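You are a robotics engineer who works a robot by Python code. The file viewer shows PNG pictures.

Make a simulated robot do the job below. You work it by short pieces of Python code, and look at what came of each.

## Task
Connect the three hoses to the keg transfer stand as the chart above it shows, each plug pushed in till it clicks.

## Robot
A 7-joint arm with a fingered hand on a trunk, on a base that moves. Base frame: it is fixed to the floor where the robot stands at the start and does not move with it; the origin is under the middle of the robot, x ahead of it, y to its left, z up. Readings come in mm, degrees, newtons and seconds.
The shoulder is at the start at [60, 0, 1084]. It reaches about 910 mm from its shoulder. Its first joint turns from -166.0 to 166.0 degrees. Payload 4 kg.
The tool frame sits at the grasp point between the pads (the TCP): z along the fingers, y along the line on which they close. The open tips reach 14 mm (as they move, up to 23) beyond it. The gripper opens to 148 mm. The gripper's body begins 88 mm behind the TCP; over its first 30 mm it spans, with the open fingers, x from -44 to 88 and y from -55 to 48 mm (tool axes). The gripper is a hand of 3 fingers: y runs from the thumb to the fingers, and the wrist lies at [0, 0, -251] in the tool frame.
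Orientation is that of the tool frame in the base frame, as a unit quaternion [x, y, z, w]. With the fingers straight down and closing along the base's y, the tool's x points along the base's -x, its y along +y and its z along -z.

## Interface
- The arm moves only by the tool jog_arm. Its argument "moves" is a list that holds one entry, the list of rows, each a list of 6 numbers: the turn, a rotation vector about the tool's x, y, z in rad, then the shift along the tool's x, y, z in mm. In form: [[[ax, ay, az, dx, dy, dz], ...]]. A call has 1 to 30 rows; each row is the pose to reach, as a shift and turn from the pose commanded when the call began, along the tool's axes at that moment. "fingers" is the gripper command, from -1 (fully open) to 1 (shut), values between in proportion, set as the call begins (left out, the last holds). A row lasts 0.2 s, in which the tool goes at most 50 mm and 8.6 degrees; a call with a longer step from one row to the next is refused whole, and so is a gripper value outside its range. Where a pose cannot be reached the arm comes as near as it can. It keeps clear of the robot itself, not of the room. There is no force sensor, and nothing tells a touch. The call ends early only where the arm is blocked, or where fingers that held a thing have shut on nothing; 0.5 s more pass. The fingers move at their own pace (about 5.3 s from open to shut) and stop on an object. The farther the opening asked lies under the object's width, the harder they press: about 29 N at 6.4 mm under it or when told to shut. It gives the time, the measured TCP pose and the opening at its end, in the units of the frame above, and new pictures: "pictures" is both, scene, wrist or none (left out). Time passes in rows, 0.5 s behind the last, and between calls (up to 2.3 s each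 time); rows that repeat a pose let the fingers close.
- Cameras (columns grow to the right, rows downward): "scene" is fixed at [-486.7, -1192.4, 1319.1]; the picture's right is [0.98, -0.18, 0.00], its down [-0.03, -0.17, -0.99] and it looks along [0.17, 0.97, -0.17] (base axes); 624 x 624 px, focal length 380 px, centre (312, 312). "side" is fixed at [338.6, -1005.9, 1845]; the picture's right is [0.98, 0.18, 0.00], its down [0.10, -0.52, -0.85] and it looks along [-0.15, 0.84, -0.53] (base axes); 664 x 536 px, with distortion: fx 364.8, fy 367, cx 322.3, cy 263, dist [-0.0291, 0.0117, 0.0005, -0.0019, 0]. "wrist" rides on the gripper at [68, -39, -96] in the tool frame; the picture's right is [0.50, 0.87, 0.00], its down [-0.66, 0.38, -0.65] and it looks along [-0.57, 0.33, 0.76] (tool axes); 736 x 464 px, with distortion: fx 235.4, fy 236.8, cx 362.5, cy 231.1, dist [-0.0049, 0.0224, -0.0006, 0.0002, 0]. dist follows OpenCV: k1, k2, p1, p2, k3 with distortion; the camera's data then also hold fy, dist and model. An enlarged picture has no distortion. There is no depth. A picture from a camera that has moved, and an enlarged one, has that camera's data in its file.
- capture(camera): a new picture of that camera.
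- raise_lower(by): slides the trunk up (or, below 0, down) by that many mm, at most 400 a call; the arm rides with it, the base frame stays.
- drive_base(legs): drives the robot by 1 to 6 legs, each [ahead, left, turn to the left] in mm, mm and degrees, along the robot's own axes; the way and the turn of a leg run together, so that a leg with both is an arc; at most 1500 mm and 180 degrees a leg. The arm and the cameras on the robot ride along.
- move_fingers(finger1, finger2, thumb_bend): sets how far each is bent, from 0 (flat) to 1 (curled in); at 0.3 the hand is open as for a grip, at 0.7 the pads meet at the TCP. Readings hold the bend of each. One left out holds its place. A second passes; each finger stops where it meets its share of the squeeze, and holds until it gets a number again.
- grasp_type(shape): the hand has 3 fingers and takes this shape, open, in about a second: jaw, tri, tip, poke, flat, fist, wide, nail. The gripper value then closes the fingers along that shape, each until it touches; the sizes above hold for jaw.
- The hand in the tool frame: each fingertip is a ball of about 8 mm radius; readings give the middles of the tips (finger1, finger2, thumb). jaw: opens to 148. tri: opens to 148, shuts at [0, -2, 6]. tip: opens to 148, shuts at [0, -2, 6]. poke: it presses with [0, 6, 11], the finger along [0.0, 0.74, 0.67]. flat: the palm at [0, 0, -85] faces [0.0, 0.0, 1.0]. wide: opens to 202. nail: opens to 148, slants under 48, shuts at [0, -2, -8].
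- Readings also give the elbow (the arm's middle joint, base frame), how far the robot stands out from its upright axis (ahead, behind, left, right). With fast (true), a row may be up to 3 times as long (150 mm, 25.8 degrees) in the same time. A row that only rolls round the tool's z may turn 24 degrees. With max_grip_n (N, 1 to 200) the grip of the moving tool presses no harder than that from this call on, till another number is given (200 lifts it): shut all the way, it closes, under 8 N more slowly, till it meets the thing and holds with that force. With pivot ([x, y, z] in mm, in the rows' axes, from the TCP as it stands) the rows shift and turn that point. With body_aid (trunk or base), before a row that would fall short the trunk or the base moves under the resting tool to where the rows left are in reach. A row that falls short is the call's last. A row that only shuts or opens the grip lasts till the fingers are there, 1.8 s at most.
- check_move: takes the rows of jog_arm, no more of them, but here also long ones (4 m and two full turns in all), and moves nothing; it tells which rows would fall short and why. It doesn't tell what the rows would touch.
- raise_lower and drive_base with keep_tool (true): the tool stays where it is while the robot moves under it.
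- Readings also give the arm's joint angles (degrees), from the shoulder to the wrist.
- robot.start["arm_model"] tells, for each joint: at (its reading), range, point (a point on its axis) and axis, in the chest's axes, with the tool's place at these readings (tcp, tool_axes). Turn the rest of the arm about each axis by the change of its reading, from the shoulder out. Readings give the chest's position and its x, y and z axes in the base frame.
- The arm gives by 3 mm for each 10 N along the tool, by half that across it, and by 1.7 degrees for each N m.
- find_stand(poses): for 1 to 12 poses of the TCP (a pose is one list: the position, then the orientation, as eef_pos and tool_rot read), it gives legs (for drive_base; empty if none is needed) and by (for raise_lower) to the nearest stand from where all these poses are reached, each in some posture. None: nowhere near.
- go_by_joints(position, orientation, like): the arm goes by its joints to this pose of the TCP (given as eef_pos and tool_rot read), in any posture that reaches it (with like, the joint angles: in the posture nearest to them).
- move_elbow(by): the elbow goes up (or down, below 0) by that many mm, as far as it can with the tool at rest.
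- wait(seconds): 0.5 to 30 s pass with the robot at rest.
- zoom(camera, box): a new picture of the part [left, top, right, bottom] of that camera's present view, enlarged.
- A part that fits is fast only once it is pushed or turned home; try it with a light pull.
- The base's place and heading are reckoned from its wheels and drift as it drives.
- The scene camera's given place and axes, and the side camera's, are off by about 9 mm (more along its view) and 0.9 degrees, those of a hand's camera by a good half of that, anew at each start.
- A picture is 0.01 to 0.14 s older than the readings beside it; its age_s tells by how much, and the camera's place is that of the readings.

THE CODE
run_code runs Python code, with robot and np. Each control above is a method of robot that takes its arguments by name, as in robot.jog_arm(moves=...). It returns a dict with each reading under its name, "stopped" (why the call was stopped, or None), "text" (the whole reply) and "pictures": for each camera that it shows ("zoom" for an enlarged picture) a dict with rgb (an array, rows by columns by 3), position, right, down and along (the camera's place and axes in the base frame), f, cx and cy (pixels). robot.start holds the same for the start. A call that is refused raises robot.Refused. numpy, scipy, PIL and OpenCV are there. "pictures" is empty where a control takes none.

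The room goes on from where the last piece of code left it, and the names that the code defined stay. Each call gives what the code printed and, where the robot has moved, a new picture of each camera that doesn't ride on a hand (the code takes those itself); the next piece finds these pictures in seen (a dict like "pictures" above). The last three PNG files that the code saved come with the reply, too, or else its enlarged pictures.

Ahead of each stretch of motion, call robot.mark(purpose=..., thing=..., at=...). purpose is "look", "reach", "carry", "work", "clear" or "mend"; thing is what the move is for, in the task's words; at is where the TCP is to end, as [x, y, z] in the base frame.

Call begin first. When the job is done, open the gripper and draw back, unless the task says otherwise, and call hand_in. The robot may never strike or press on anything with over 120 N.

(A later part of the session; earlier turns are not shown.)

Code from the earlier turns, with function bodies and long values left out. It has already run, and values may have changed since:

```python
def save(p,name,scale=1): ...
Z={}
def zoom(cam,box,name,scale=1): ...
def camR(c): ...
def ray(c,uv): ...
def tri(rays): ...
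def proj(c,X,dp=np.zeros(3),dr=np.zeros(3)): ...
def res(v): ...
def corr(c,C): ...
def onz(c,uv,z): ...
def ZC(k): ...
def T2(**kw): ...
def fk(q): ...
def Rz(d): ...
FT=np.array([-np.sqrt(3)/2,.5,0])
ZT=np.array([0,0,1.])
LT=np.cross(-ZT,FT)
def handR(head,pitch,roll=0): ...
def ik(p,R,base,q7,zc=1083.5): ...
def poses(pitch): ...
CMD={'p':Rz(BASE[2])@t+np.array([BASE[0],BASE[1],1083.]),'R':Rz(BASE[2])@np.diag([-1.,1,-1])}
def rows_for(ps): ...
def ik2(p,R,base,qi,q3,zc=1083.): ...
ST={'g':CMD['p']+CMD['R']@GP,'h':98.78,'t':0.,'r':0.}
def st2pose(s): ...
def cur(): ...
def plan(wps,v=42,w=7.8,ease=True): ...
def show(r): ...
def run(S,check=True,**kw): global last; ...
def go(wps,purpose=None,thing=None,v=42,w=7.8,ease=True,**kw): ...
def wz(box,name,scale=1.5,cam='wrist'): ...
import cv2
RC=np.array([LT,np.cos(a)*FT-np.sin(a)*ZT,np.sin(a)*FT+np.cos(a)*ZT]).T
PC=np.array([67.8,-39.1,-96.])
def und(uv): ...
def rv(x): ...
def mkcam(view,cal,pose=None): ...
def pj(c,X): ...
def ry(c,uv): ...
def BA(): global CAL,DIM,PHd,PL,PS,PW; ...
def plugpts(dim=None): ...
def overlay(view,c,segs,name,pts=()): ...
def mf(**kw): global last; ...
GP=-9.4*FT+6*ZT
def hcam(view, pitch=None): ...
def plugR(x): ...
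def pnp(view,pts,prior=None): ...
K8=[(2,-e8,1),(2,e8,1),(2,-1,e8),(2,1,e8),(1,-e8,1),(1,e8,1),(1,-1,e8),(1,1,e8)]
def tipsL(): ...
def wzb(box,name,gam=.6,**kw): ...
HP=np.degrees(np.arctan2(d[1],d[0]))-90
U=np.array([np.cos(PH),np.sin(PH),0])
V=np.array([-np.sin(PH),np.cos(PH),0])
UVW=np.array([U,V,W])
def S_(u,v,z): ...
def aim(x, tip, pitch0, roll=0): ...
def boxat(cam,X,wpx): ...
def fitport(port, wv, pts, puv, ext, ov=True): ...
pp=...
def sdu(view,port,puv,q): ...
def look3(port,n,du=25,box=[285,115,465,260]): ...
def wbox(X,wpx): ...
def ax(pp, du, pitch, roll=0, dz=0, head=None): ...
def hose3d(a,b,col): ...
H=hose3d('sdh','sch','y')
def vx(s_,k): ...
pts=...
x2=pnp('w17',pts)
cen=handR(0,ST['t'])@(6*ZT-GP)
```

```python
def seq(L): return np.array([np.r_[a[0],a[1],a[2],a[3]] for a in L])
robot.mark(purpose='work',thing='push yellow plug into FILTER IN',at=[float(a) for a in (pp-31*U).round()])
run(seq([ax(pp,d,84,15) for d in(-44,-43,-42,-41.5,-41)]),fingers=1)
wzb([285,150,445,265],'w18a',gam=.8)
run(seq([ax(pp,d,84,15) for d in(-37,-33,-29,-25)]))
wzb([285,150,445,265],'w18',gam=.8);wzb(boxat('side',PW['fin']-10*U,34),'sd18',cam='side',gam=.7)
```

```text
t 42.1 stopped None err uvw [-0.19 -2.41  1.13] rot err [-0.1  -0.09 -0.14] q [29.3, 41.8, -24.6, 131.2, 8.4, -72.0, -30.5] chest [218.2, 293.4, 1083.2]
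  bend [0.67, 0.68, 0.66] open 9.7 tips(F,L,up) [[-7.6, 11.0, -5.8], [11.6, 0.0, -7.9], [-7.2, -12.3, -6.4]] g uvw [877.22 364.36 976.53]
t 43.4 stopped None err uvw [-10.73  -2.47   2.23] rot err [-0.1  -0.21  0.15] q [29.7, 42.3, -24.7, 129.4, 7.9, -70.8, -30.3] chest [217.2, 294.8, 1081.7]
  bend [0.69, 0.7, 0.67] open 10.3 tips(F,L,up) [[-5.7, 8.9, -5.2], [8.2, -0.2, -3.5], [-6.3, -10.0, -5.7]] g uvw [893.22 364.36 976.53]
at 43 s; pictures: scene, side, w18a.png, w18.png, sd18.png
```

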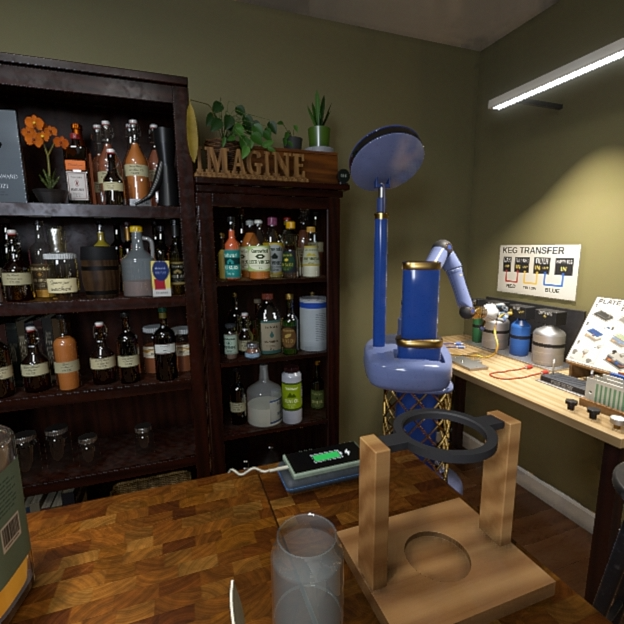

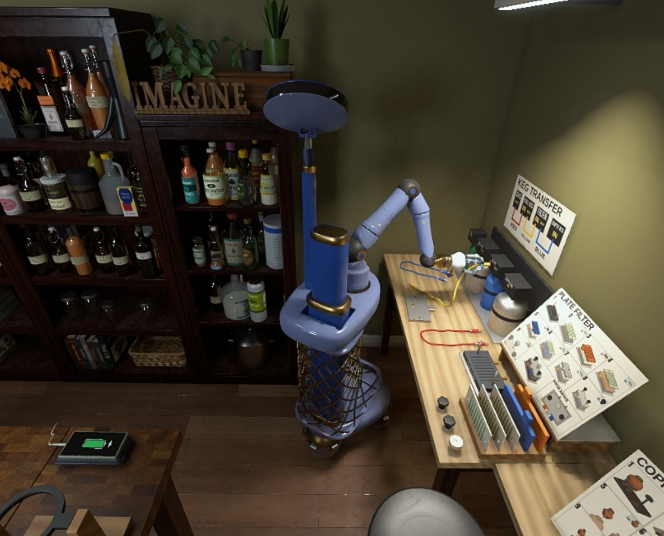

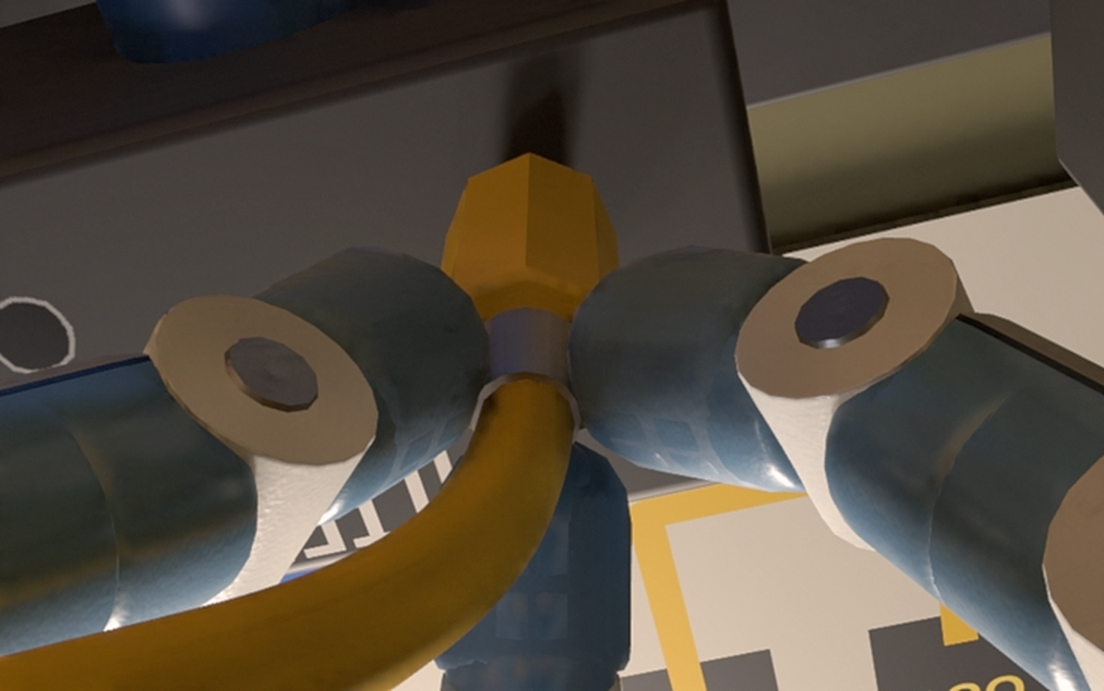

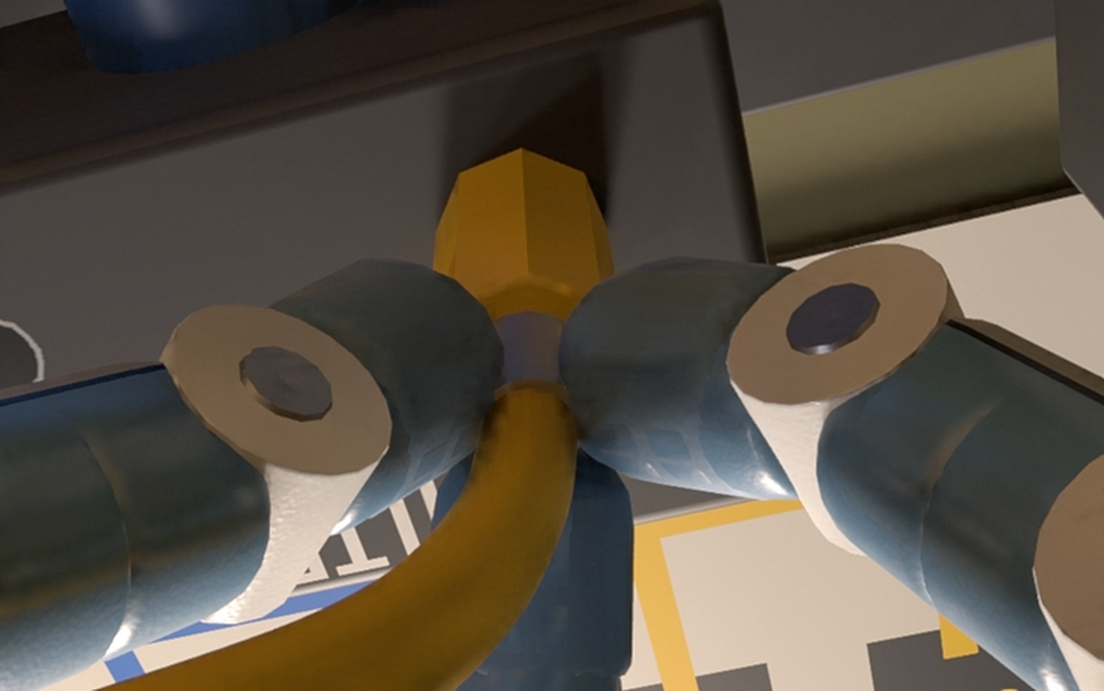

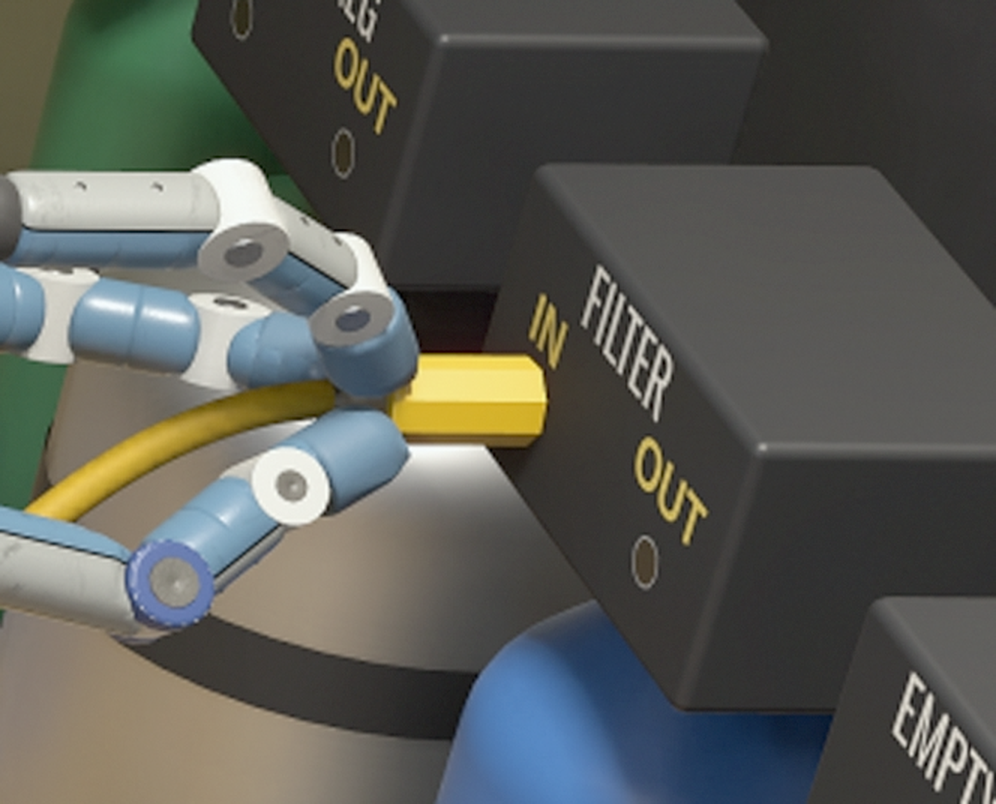

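```python
robot.mark(purpose='work',thing='light pull on yellow plug',at=[float(a) for a in (pp-46*U).round()])
run(seq([ax(pp,d,84,15) for d in(-33,-38,-40.5)]))
wzb([285,150,445,265],'w19',gam=.8);wzb(boxat('side',PW['fin']-10*U,34),'sd19',cam='side',gam=.7)
wzb(boxat('side',S_(650,470,770),50),'sd19b',cam='side',gam=.8)
```

```text
t 44.5 stopped None err uvw [ 3.61 -3.4   0.73] rot err [-0.22 -0.4  -0.01] q [29.4, 42.2, -24.7, 130.3, 8.5, -71.8, -30.3] chest [219.8, 294.1, 1083.7]
  bend [0.68, 0.7, 0.67] open 8.0 tips(F,L,up) [[-5.7, 9.2, -5.7], [8.5, 1.1, -4.3], [-6.1, -8.7, -5.5]] g uvw [877.72 364.36 976.53]
at 44 s; pictures: scene, side, w19.png, sd19.png, sd19b.png
```

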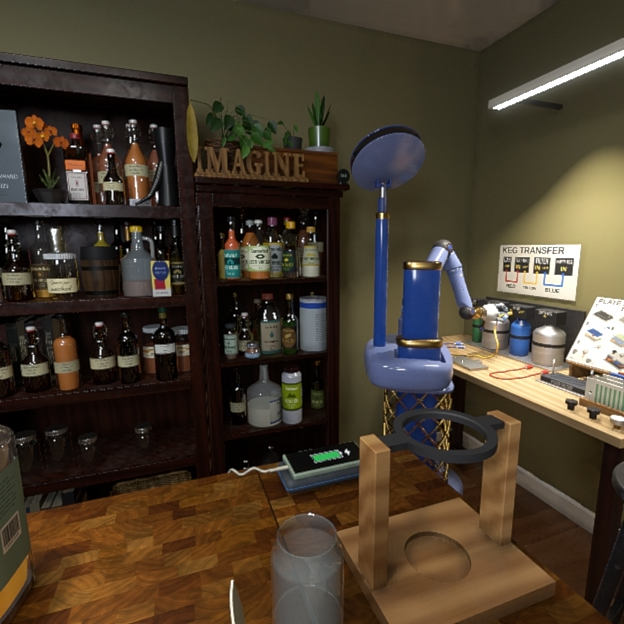

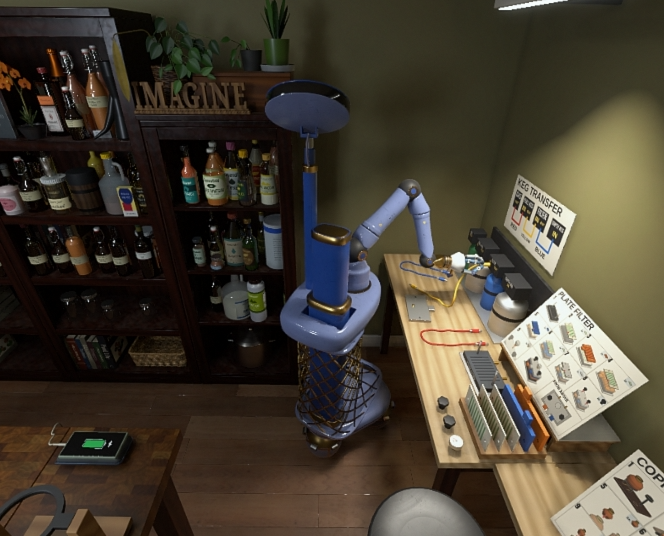

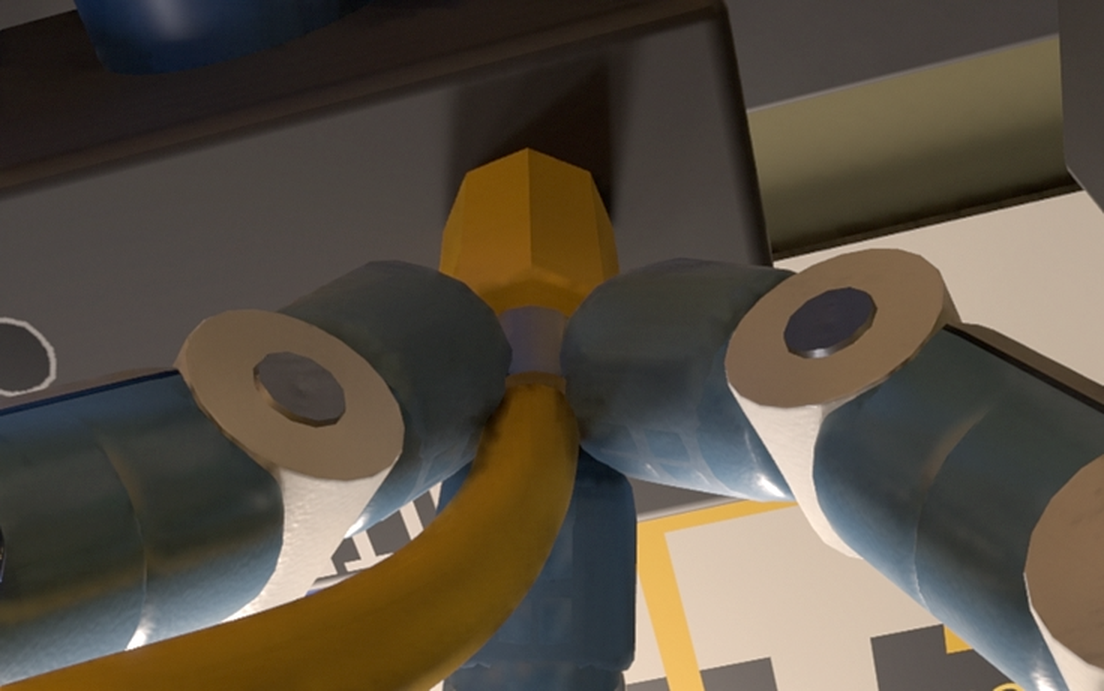

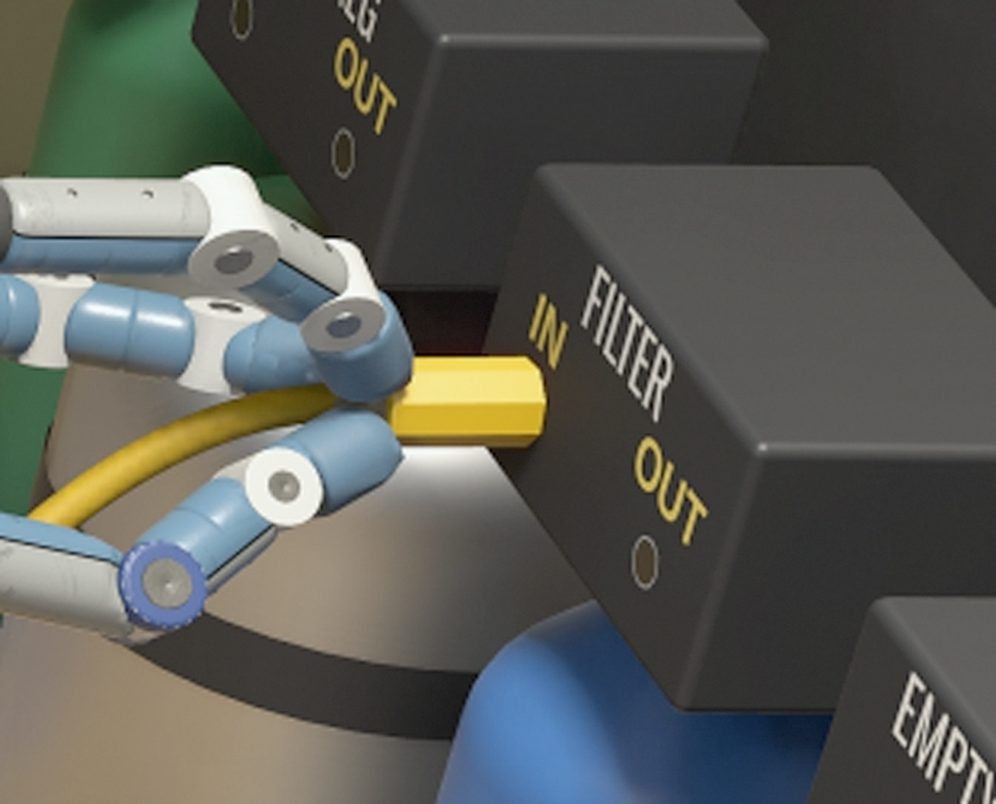

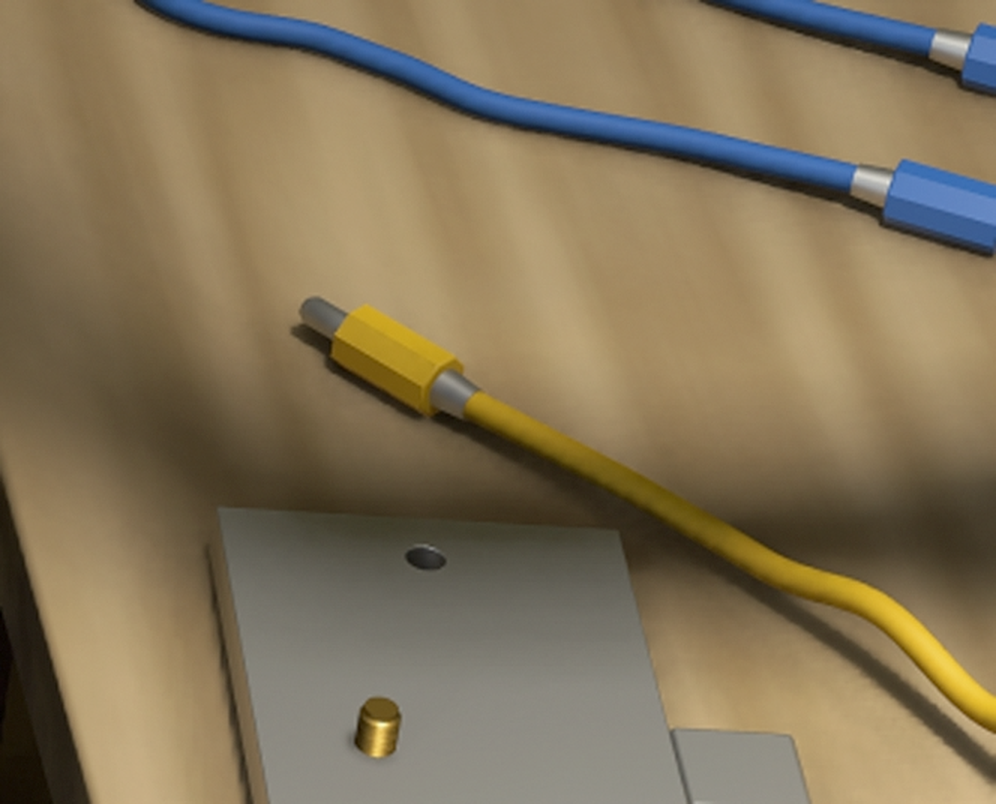

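```python
robot.mark(purpose='clear',thing='yellow hose plug',at=[float(a) for a in CMD['p'].round()])
mf(finger1=0.615,thumb_bend=0.615,finger2=0.1)
ZT0=769.2
def lying(view,tip,tail,z=ZT0):
    c=mkcam(view,CAL,(CMD['p'],CMD['R']));Q=[]
    for q in(tip,tail): o,d=ry(c,q);Q.append(o+d*(z-o[2])/d[2])
    d=Q[0]-Q[1];h=np.degrees(np.arctan2(d[1],d[0]));g=(Q[0]+Q[1])/2+Rz(h)@[-7,0,0];print('len',np.linalg.norm(d).round(1),'head',h.round(1),'g uvw',UVW@g);return g,h
g,h=lying('sd19b',(303,303),(473,403))
wzb(boxat('side',PW['fin']-70*U,70),'sd20',cam='side',gam=.7)
```

```text
t 45.8 stopped None err uvw [ 0.37 -0.86  0.33] rot err [-0.16  0.04 -0.  ] q [29.2, 42.0, -24.7, 130.8, 8.5, -71.8, -30.4] chest [218.9, 292.9, 1084.1]
  bend [0.61, 0.37, 0.6] open 28.1 tips(F,L,up) [[-11.6, 21.8, -6.0], [69.4, 0.0, -9.0], [-12.3, -22.0, -5.6]] g uvw [877.72 364.36 976.53]
len 56.8 head 137.1 g uvw [631.86 487.39 769.2 ]
at 46 s; pictures: scene, side, sd20.png
```

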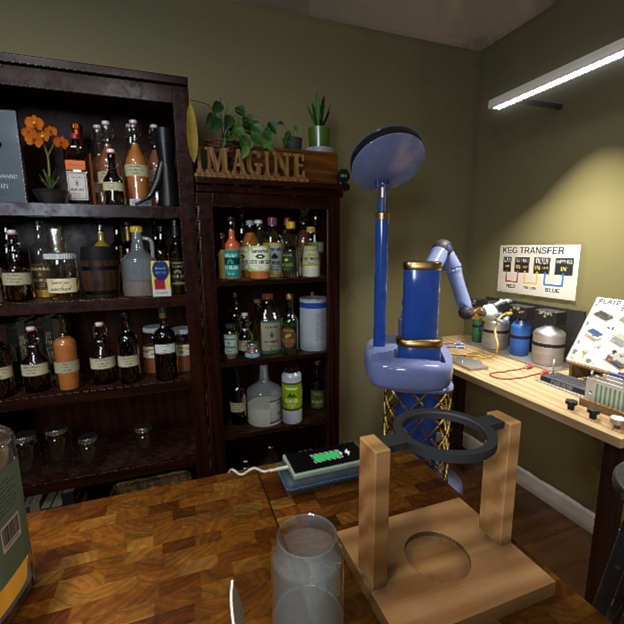

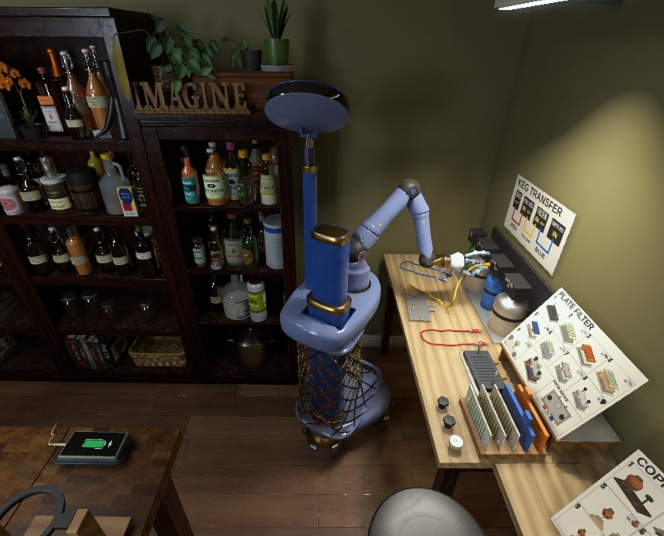

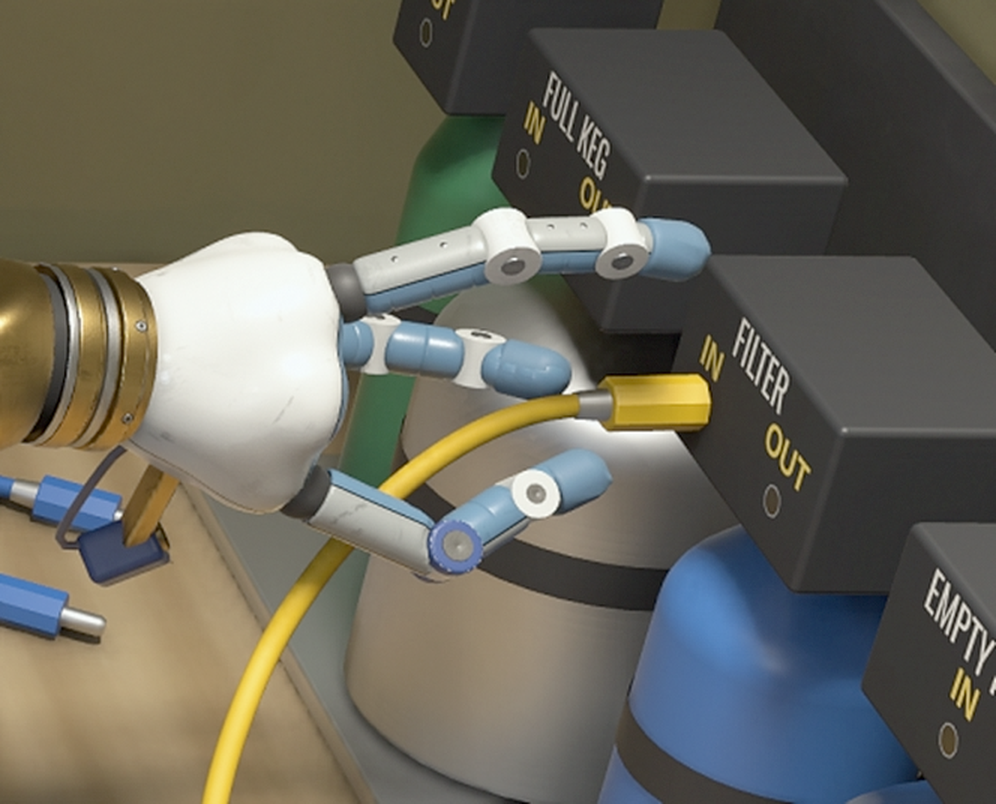

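```python
def handspheres(r2=110):
    L=[]
    for ang,prof in[(120,[(36,-88),(54,-41),(38,-8),(22,6)]),(-120,[(36,-88),(58,-41),(36,-10),(22,6)]),(0,[(36,-88),(76,-54),(98,-28),(110,-12)] if r2>100 else [(36,-88),(65,-46),(78,-14),(82,6)] if r2>60 else [(36,-88),(54,-41),(38,-8),(22,6)])]:
        d=np.cos(np.radians(ang))*FT+np.sin(np.radians(ang))*LT
        for a,b in zip(prof,prof[1:]):
            for s in(.25,.5,.75,1): L.append(np.r_[d*(a[0]+s*(b[0]-a[0]))+ZT*(a[1]+s*(b[1]-a[1])),10])
    L+=[np.r_[0,0,z,r_] for z,r_ in[(-125,42),(-160,38),(-200,42),(-251,42)]]+[np.r_[PC-RC[:,2]*10,17]]
    return np.array(L)
HOSES={}
def polyl(P):
    P=np.array(P,float);return np.concatenate([np.linspace(a,b,8) for a,b in zip(P,P[1:])])
def clear(S,r2=110):
    hs=handspheres(r2);out={}
    for i,s in enumerate(S):
        p,R=st2pose(s);X=(hs[:,:3]@R.T+p)@UVW.T;r_=hs[:,3]
        def box(lo,hi): return (np.linalg.norm(np.maximum(np.maximum(np.array(lo)-X,X-np.array(hi)),0),axis=1)-r_).min()
        d={'heads':box([919,115,962],[1065,675,1027]),'table':(X[:,2]-r_-761).min(),'wall':(1065-X[:,0]-r_).min(),'plate':box([550,220,760],[670,418,790]),'base':box([884,85,760],[1065,672,771]),'rod':box([774,-2,760],[785,9,860]),'pf':box([715,-200,760],[835,30,790]),'easel':box([865,-400,760],[1065,10,1100])}
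        d['kegs']=min((np.hypot(np.maximum(np.hypot(X[:,0]-955,X[:,1]-v)-rr,0),np.maximum(X[:,2]-950,0))-r_).min() for v,rr in[(175,62),(334,40),(494,62),(623,30)])
        for k,P in HOSES.items(): d[k]=(np.linalg.norm(X[:,None]-P[None],axis=2)-r_[:,None]-4).min()
        for k in d:
            if k not in out or d[k]<out[k][0]: out[k]=(round(float(d[k])),i)
    print(len(S),'rows; clearance',{k:v for k,v in out.items() if v[0]<45})
HOSES['y']=polyl([(919,362,985),(870,362,985),(840,360,977),(815,357,958),(795,352,930),(775,335,890),(750,290,850),(745,275,825),(745,285,800),(735,325,780),(680,425,768)])
WP=[(S_(865,366,1060),HP,52,5),(S_(740,440,1070),60,24),(g+[0,0,170],h-8,21),(g+[0,0,45],h,21)]
clear(plan(WP),82);clear(plan(WP),30)
go(WP,'reach','second yellow hose plug')
wzb(wbox(g,200)+np.array([0,25,0,25]),'w21',gam=.7);print(tipsL())
```

```text
24 rows; clearance {'heads': (33, 0), 'table': (43, 23), 'plate': (41, 23), 'kegs': (39, 0), 'y': (3, 0)}
24 rows; clearance {'heads': (28, 1), 'table': (43, 23), 'plate': (41, 23), 'kegs': (39, 0), 'y': (3, 0)}
t 52.1 stopped None err uvw [ 0.02 -0.4  -1.57] rot err [0.04 0.11 0.05] q [92.4, 62.0, 64.0, 116.9, -48.8, 46.6, -130.9] chest [218.9, 292.9, 1083.8]
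  bend [0.61, 0.1, 0.6] open 28.3 tips(F,L,up) [[-11.6, 21.8, -6.0], [105.3, -0.8, 7.0], [-12.3, -22.0, -5.6]] g uvw [631.86 487.39 814.2 ]
[[ -2.09  21.84  -0.8 ]
 [102.45  -0.77  53.25]
 [ -2.89 -21.97  -0.68]]
at 52 s; pictures: scene, side, w21.png
```

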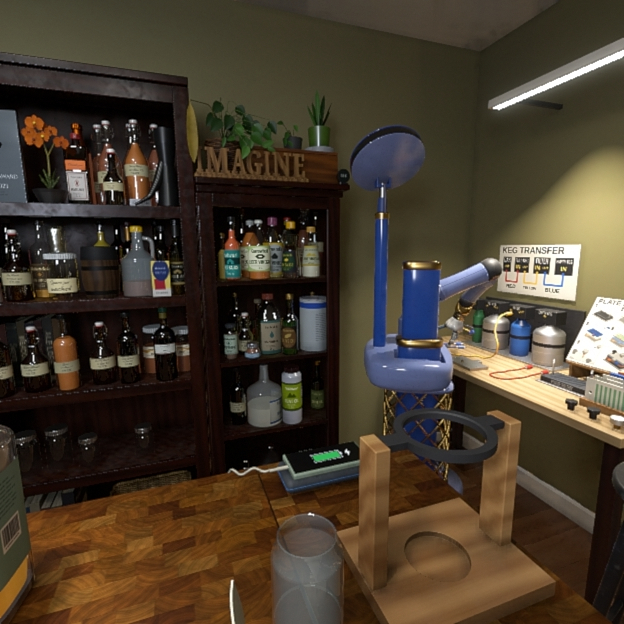

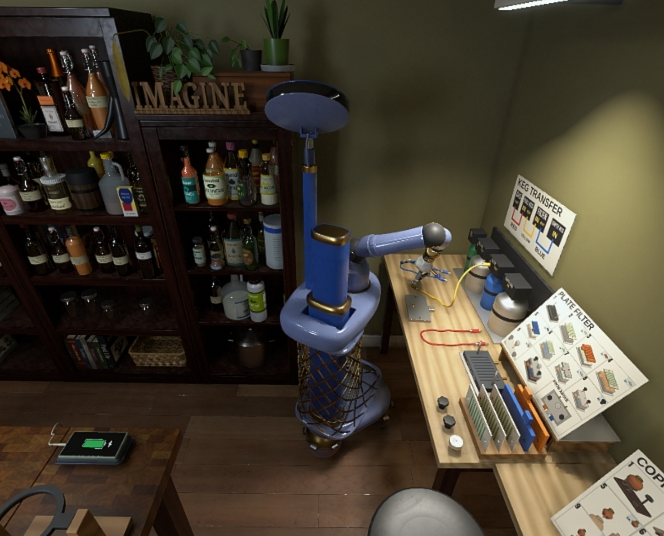

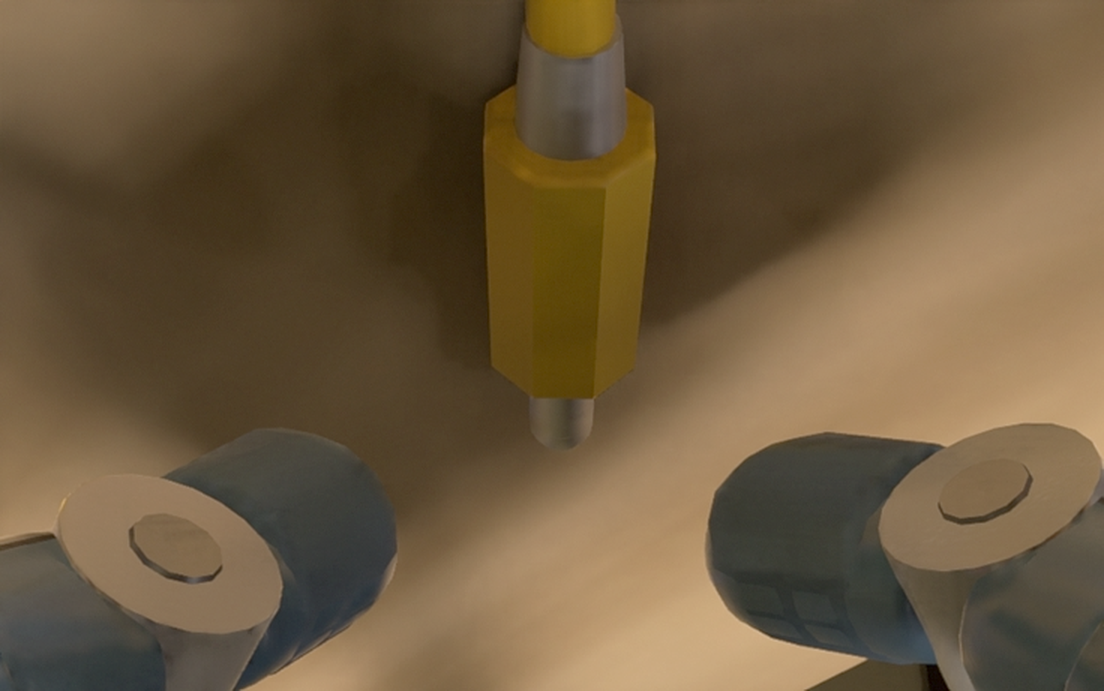

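```python
def table_plug(view,px):
    pts=[(k,p) for k,p in zip(K8,px) if p is not None];xa=pnp(view,pts);x=pnp(view,pts,30)
    g=ST['g']+Rz(ST['h'])@x[:3];print('g uvw',UVW@g,'head',ST['h']+x[3]);return g,ST['h']+x[3],x
g,h,x=table_plug('w21',[(531,398),(593,398),(491,367),(635,369),(534,187),(605,188),(483,152),(656,155)])
c=hcam('w21')['p'];k=(ZT0-ST['g'][2]-c[2])/(x[2]-c[2]);g2=ST['g']+Rz(ST['h'])@(c+k*(x[:3]-c));print(UVW@g2)
assert abs(g[2]-ZT0)<4
g=(g+g2)/2;g[2]=767.9
go([(g+[0,0,20],h,21),(g,h,21)],'reach','second yellow hose plug',v=18)
mf(finger1=0.68,thumb_bend=0.665,finger2=0.03)
wzb([285,150,445,250],'w22');print(tipsL())
```

```text
plug x,y,z,yaw,noseup,roll [  0.06   1.29 -43.91  -0.44   0.01  -0.  ] rms 0.81
plug x,y,z,yaw,noseup,roll [  0.05   1.29 -43.9   -0.44   0.    -0.  ] rms 0.77
g uvw [630.82 486.64 770.3 ] head 136.64647337348697
[630.22 487.38 769.2 ]
t 53.4 stopped None err uvw [ 0.66 -1.66  2.33] rot err [-0.01  0.01  0.06] q [89.5, 65.4, 58.1, 116.3, -53.1, 41.6, -129.7] chest [218.7, 292.6, 1084.1]
  bend [0.61, 0.1, 0.6] open 26.9 tips(F,L,up) [[-11.2, 21.0, -5.3], [105.3, -0.8, 7.0], [-11.6, -21.1, -5.3]] g uvw [630.52 487.01 767.9 ]
t 54.7 stopped None err uvw [-1.15 -2.18  2.23] rot err [-0.17  0.17  0.1 ] q [89.5, 65.4, 58.0, 116.3, -53.0, 41.9, -129.7] chest [218.6, 292.4, 1083.7]
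  bend [0.67, 0.03, 0.59] open 16.8 tips(F,L,up) [[-7.6, 10.0, -5.7], [111.0, -0.1, 13.4], [-11.8, -19.5, -3.7]] g uvw [630.52 487.01 767.9 ]
[[  1.53   9.96   0.91]
 [105.46  -0.12  61.26]
 [ -3.1  -19.5    1.28]]
at 55 s; pictures: scene, side, w22.png
```

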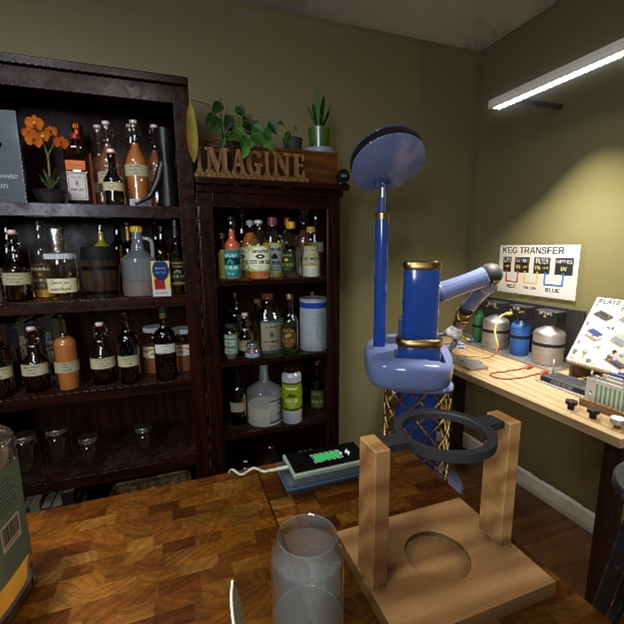

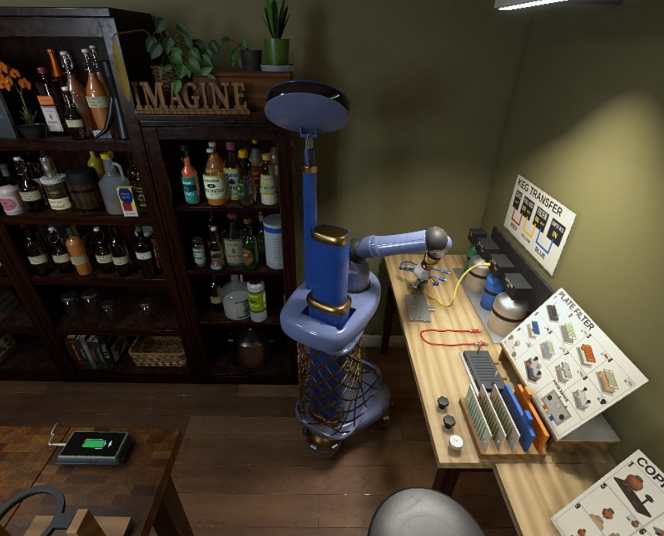

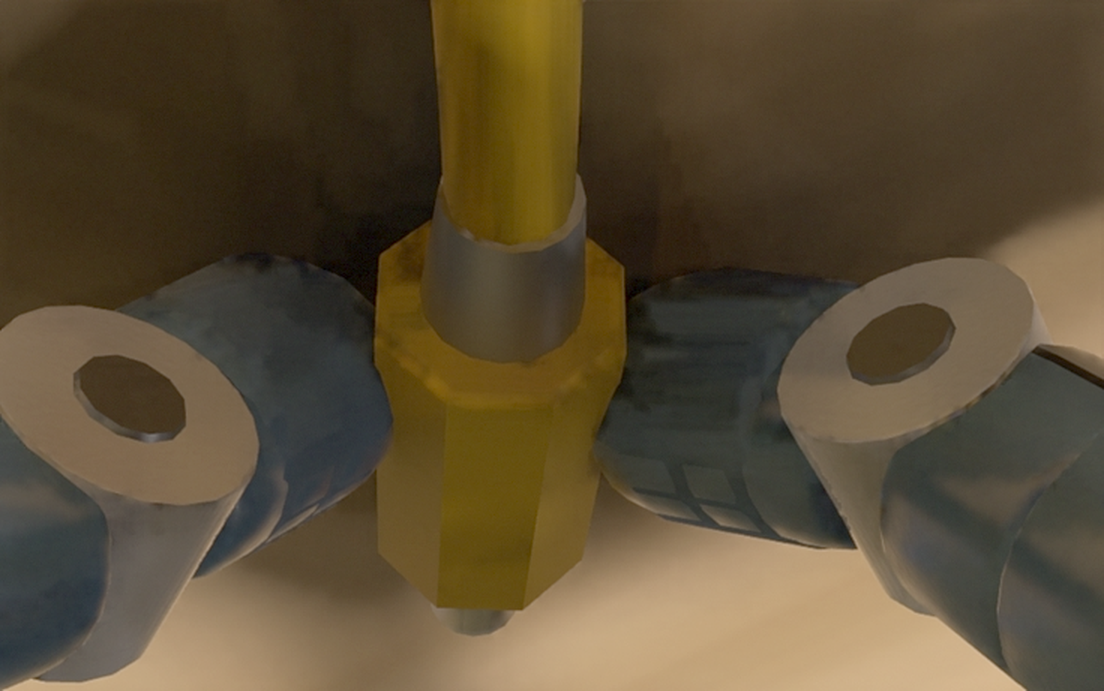

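```python
DIM[2]=57.5
POFF=pp-PW['fin']+1.0*U
xn=np.array([3,0,0,0,0,0.])
T=aim(xn,PW['fkout']+POFF-25*U+[0,0,1],21);g=UVW@ST['g']
WP=[(S_(g[0],g[1],850),134,21),(S_(700,500,980),80,21),(S_(770,470,1000),22,21),T]
del HOSES['y'];clear(plan(WP))
go(WP,'carry','yellow hose plug to FULL KEG OUT',v=36,w=7.5)
def look3(port,n,du=35,box=[290,160,450,260]):
    wzb(boxat('side',PW[port]-du*U,34),'sd'+n,cam='side',gam=.7);wzb(boxat('scene',PW[port]-du*U,34),'sc'+n,cam='scene',gam=.7)
    wzb(box,'w'+n,gam=.85)
look3('fkout','23');print(tipsL())
```

```text
19 rows; clearance {'heads': (9, 18), 'table': (15, 0), 'plate': (23, 0), 'kegs': (43, 18)}
t 60.0 stopped None err uvw [-1.6   0.06 -2.21] rot err [-0.1   0.01 -0.04] q [65.1, 34.5, 33.6, 88.7, -36.4, 46.5, -17.8] chest [219.0, 293.0, 1084.4]
  bend [0.65, 0.03, 0.62] open 15.2 tips(F,L,up) [[-6.3, 13.1, -6.7], [111.0, -0.1, 13.4], [-9.2, -16.7, -4.2]] g uvw [856.32 461.86 986.54]
[[  3.15  13.1    0.46]
 [105.46  -0.12  61.26]
 [ -0.46 -16.74   1.75]]
at 60 s; pictures: scene, side, sd23.png, sc23.png, w23.png
```

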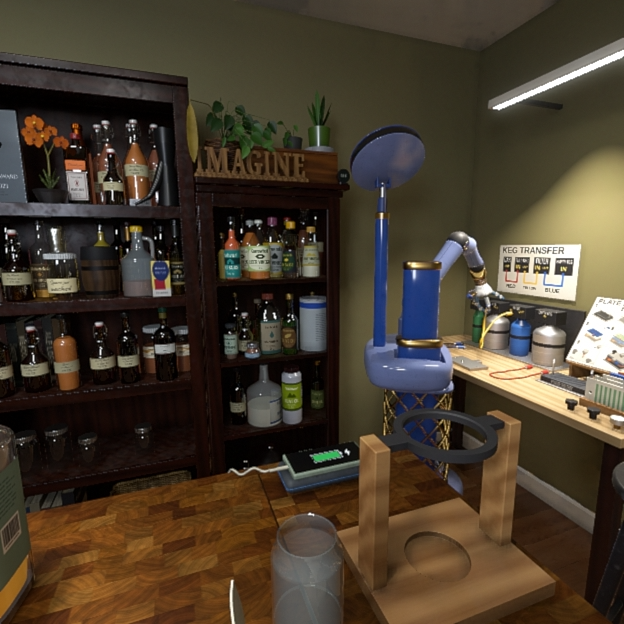

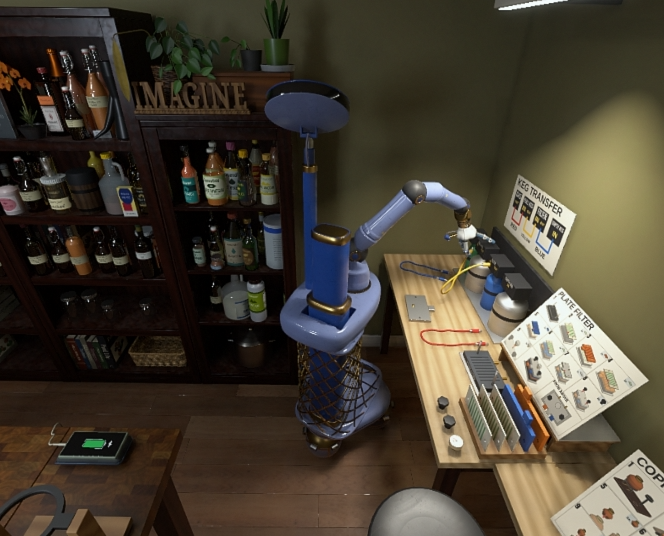

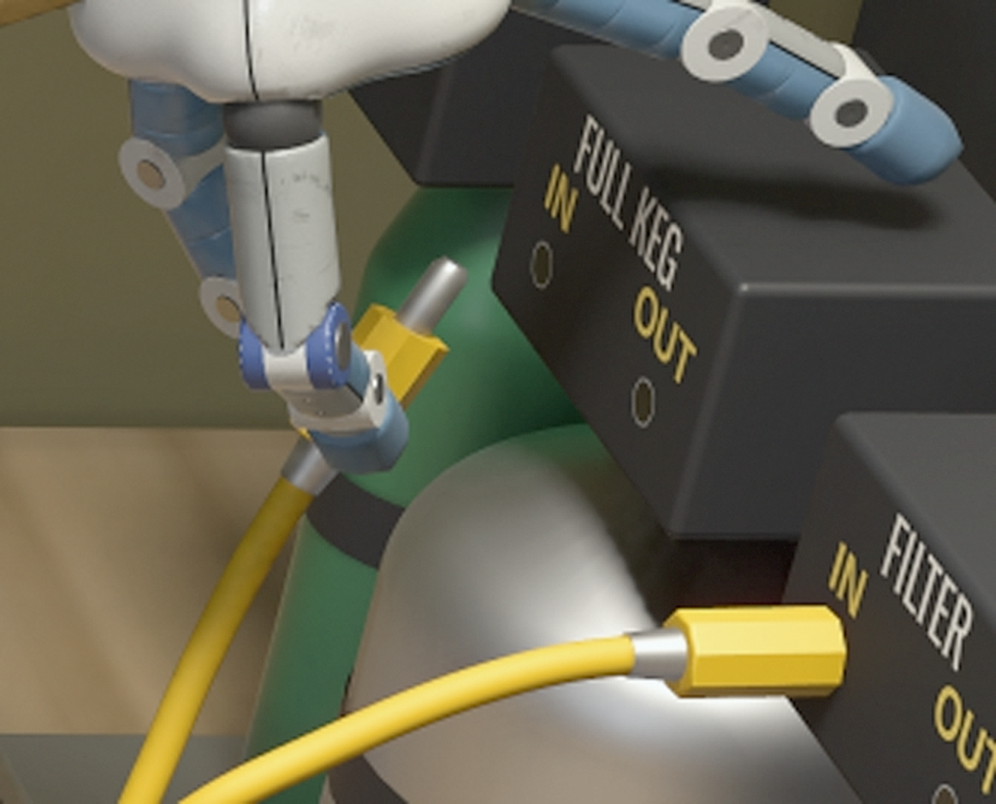

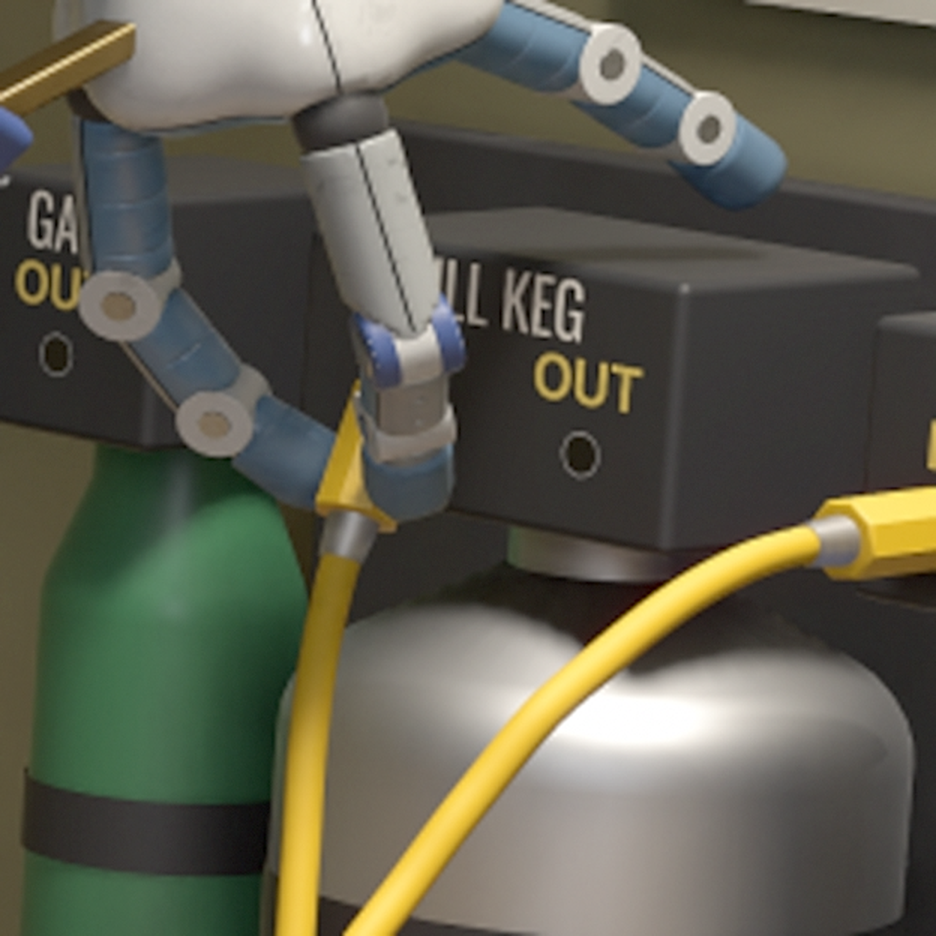

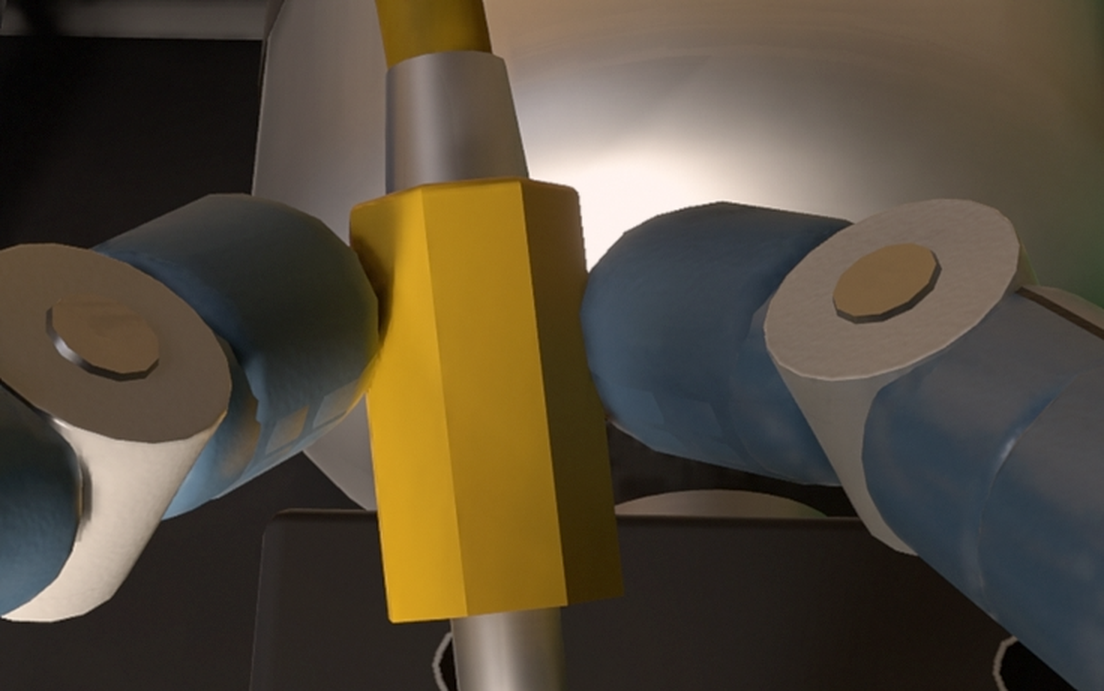

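```python
WP=[(S_(770,470,990),35,21),(S_(735,475,880),85,21),(S_(735,488,770.5),85,21)]
clear(plan(WP,v=36))
go(WP,'mend','yellow hose plug tipped in the pinch',v=36)
wzb([285,150,445,250],'w24');wzb(boxat('side',S_(760,420,830),90),'sd24',cam='side',gam=.8);print(tipsL())
```

```text
14 rows; clearance {'heads': (8, 2), 'table': (-1, 13), 'plate': (44, 13)}
t 63.5 stopped None err uvw [ 1.47 -1.54  5.73] rot err [ 0.   -0.61 -0.1 ] q [81.8, 56.7, 45.1, 110.1, -49.4, 22.0, -85.5] chest [218.5, 292.9, 1083.8]
  bend [0.67, 0.03, 0.64] open 5.6 tips(F,L,up) [[-6.3, 11.7, -6.4], [111.0, -0.1, 13.4], [-4.0, -6.8, 2.3]] g uvw [735.  488.  770.5]
[[  3.05  11.71   0.74]
 [105.46  -0.12  61.26]
 [  2.11  -6.84   9.7 ]]
at 64 s; pictures: scene, side, w24.png, sd24.png
```

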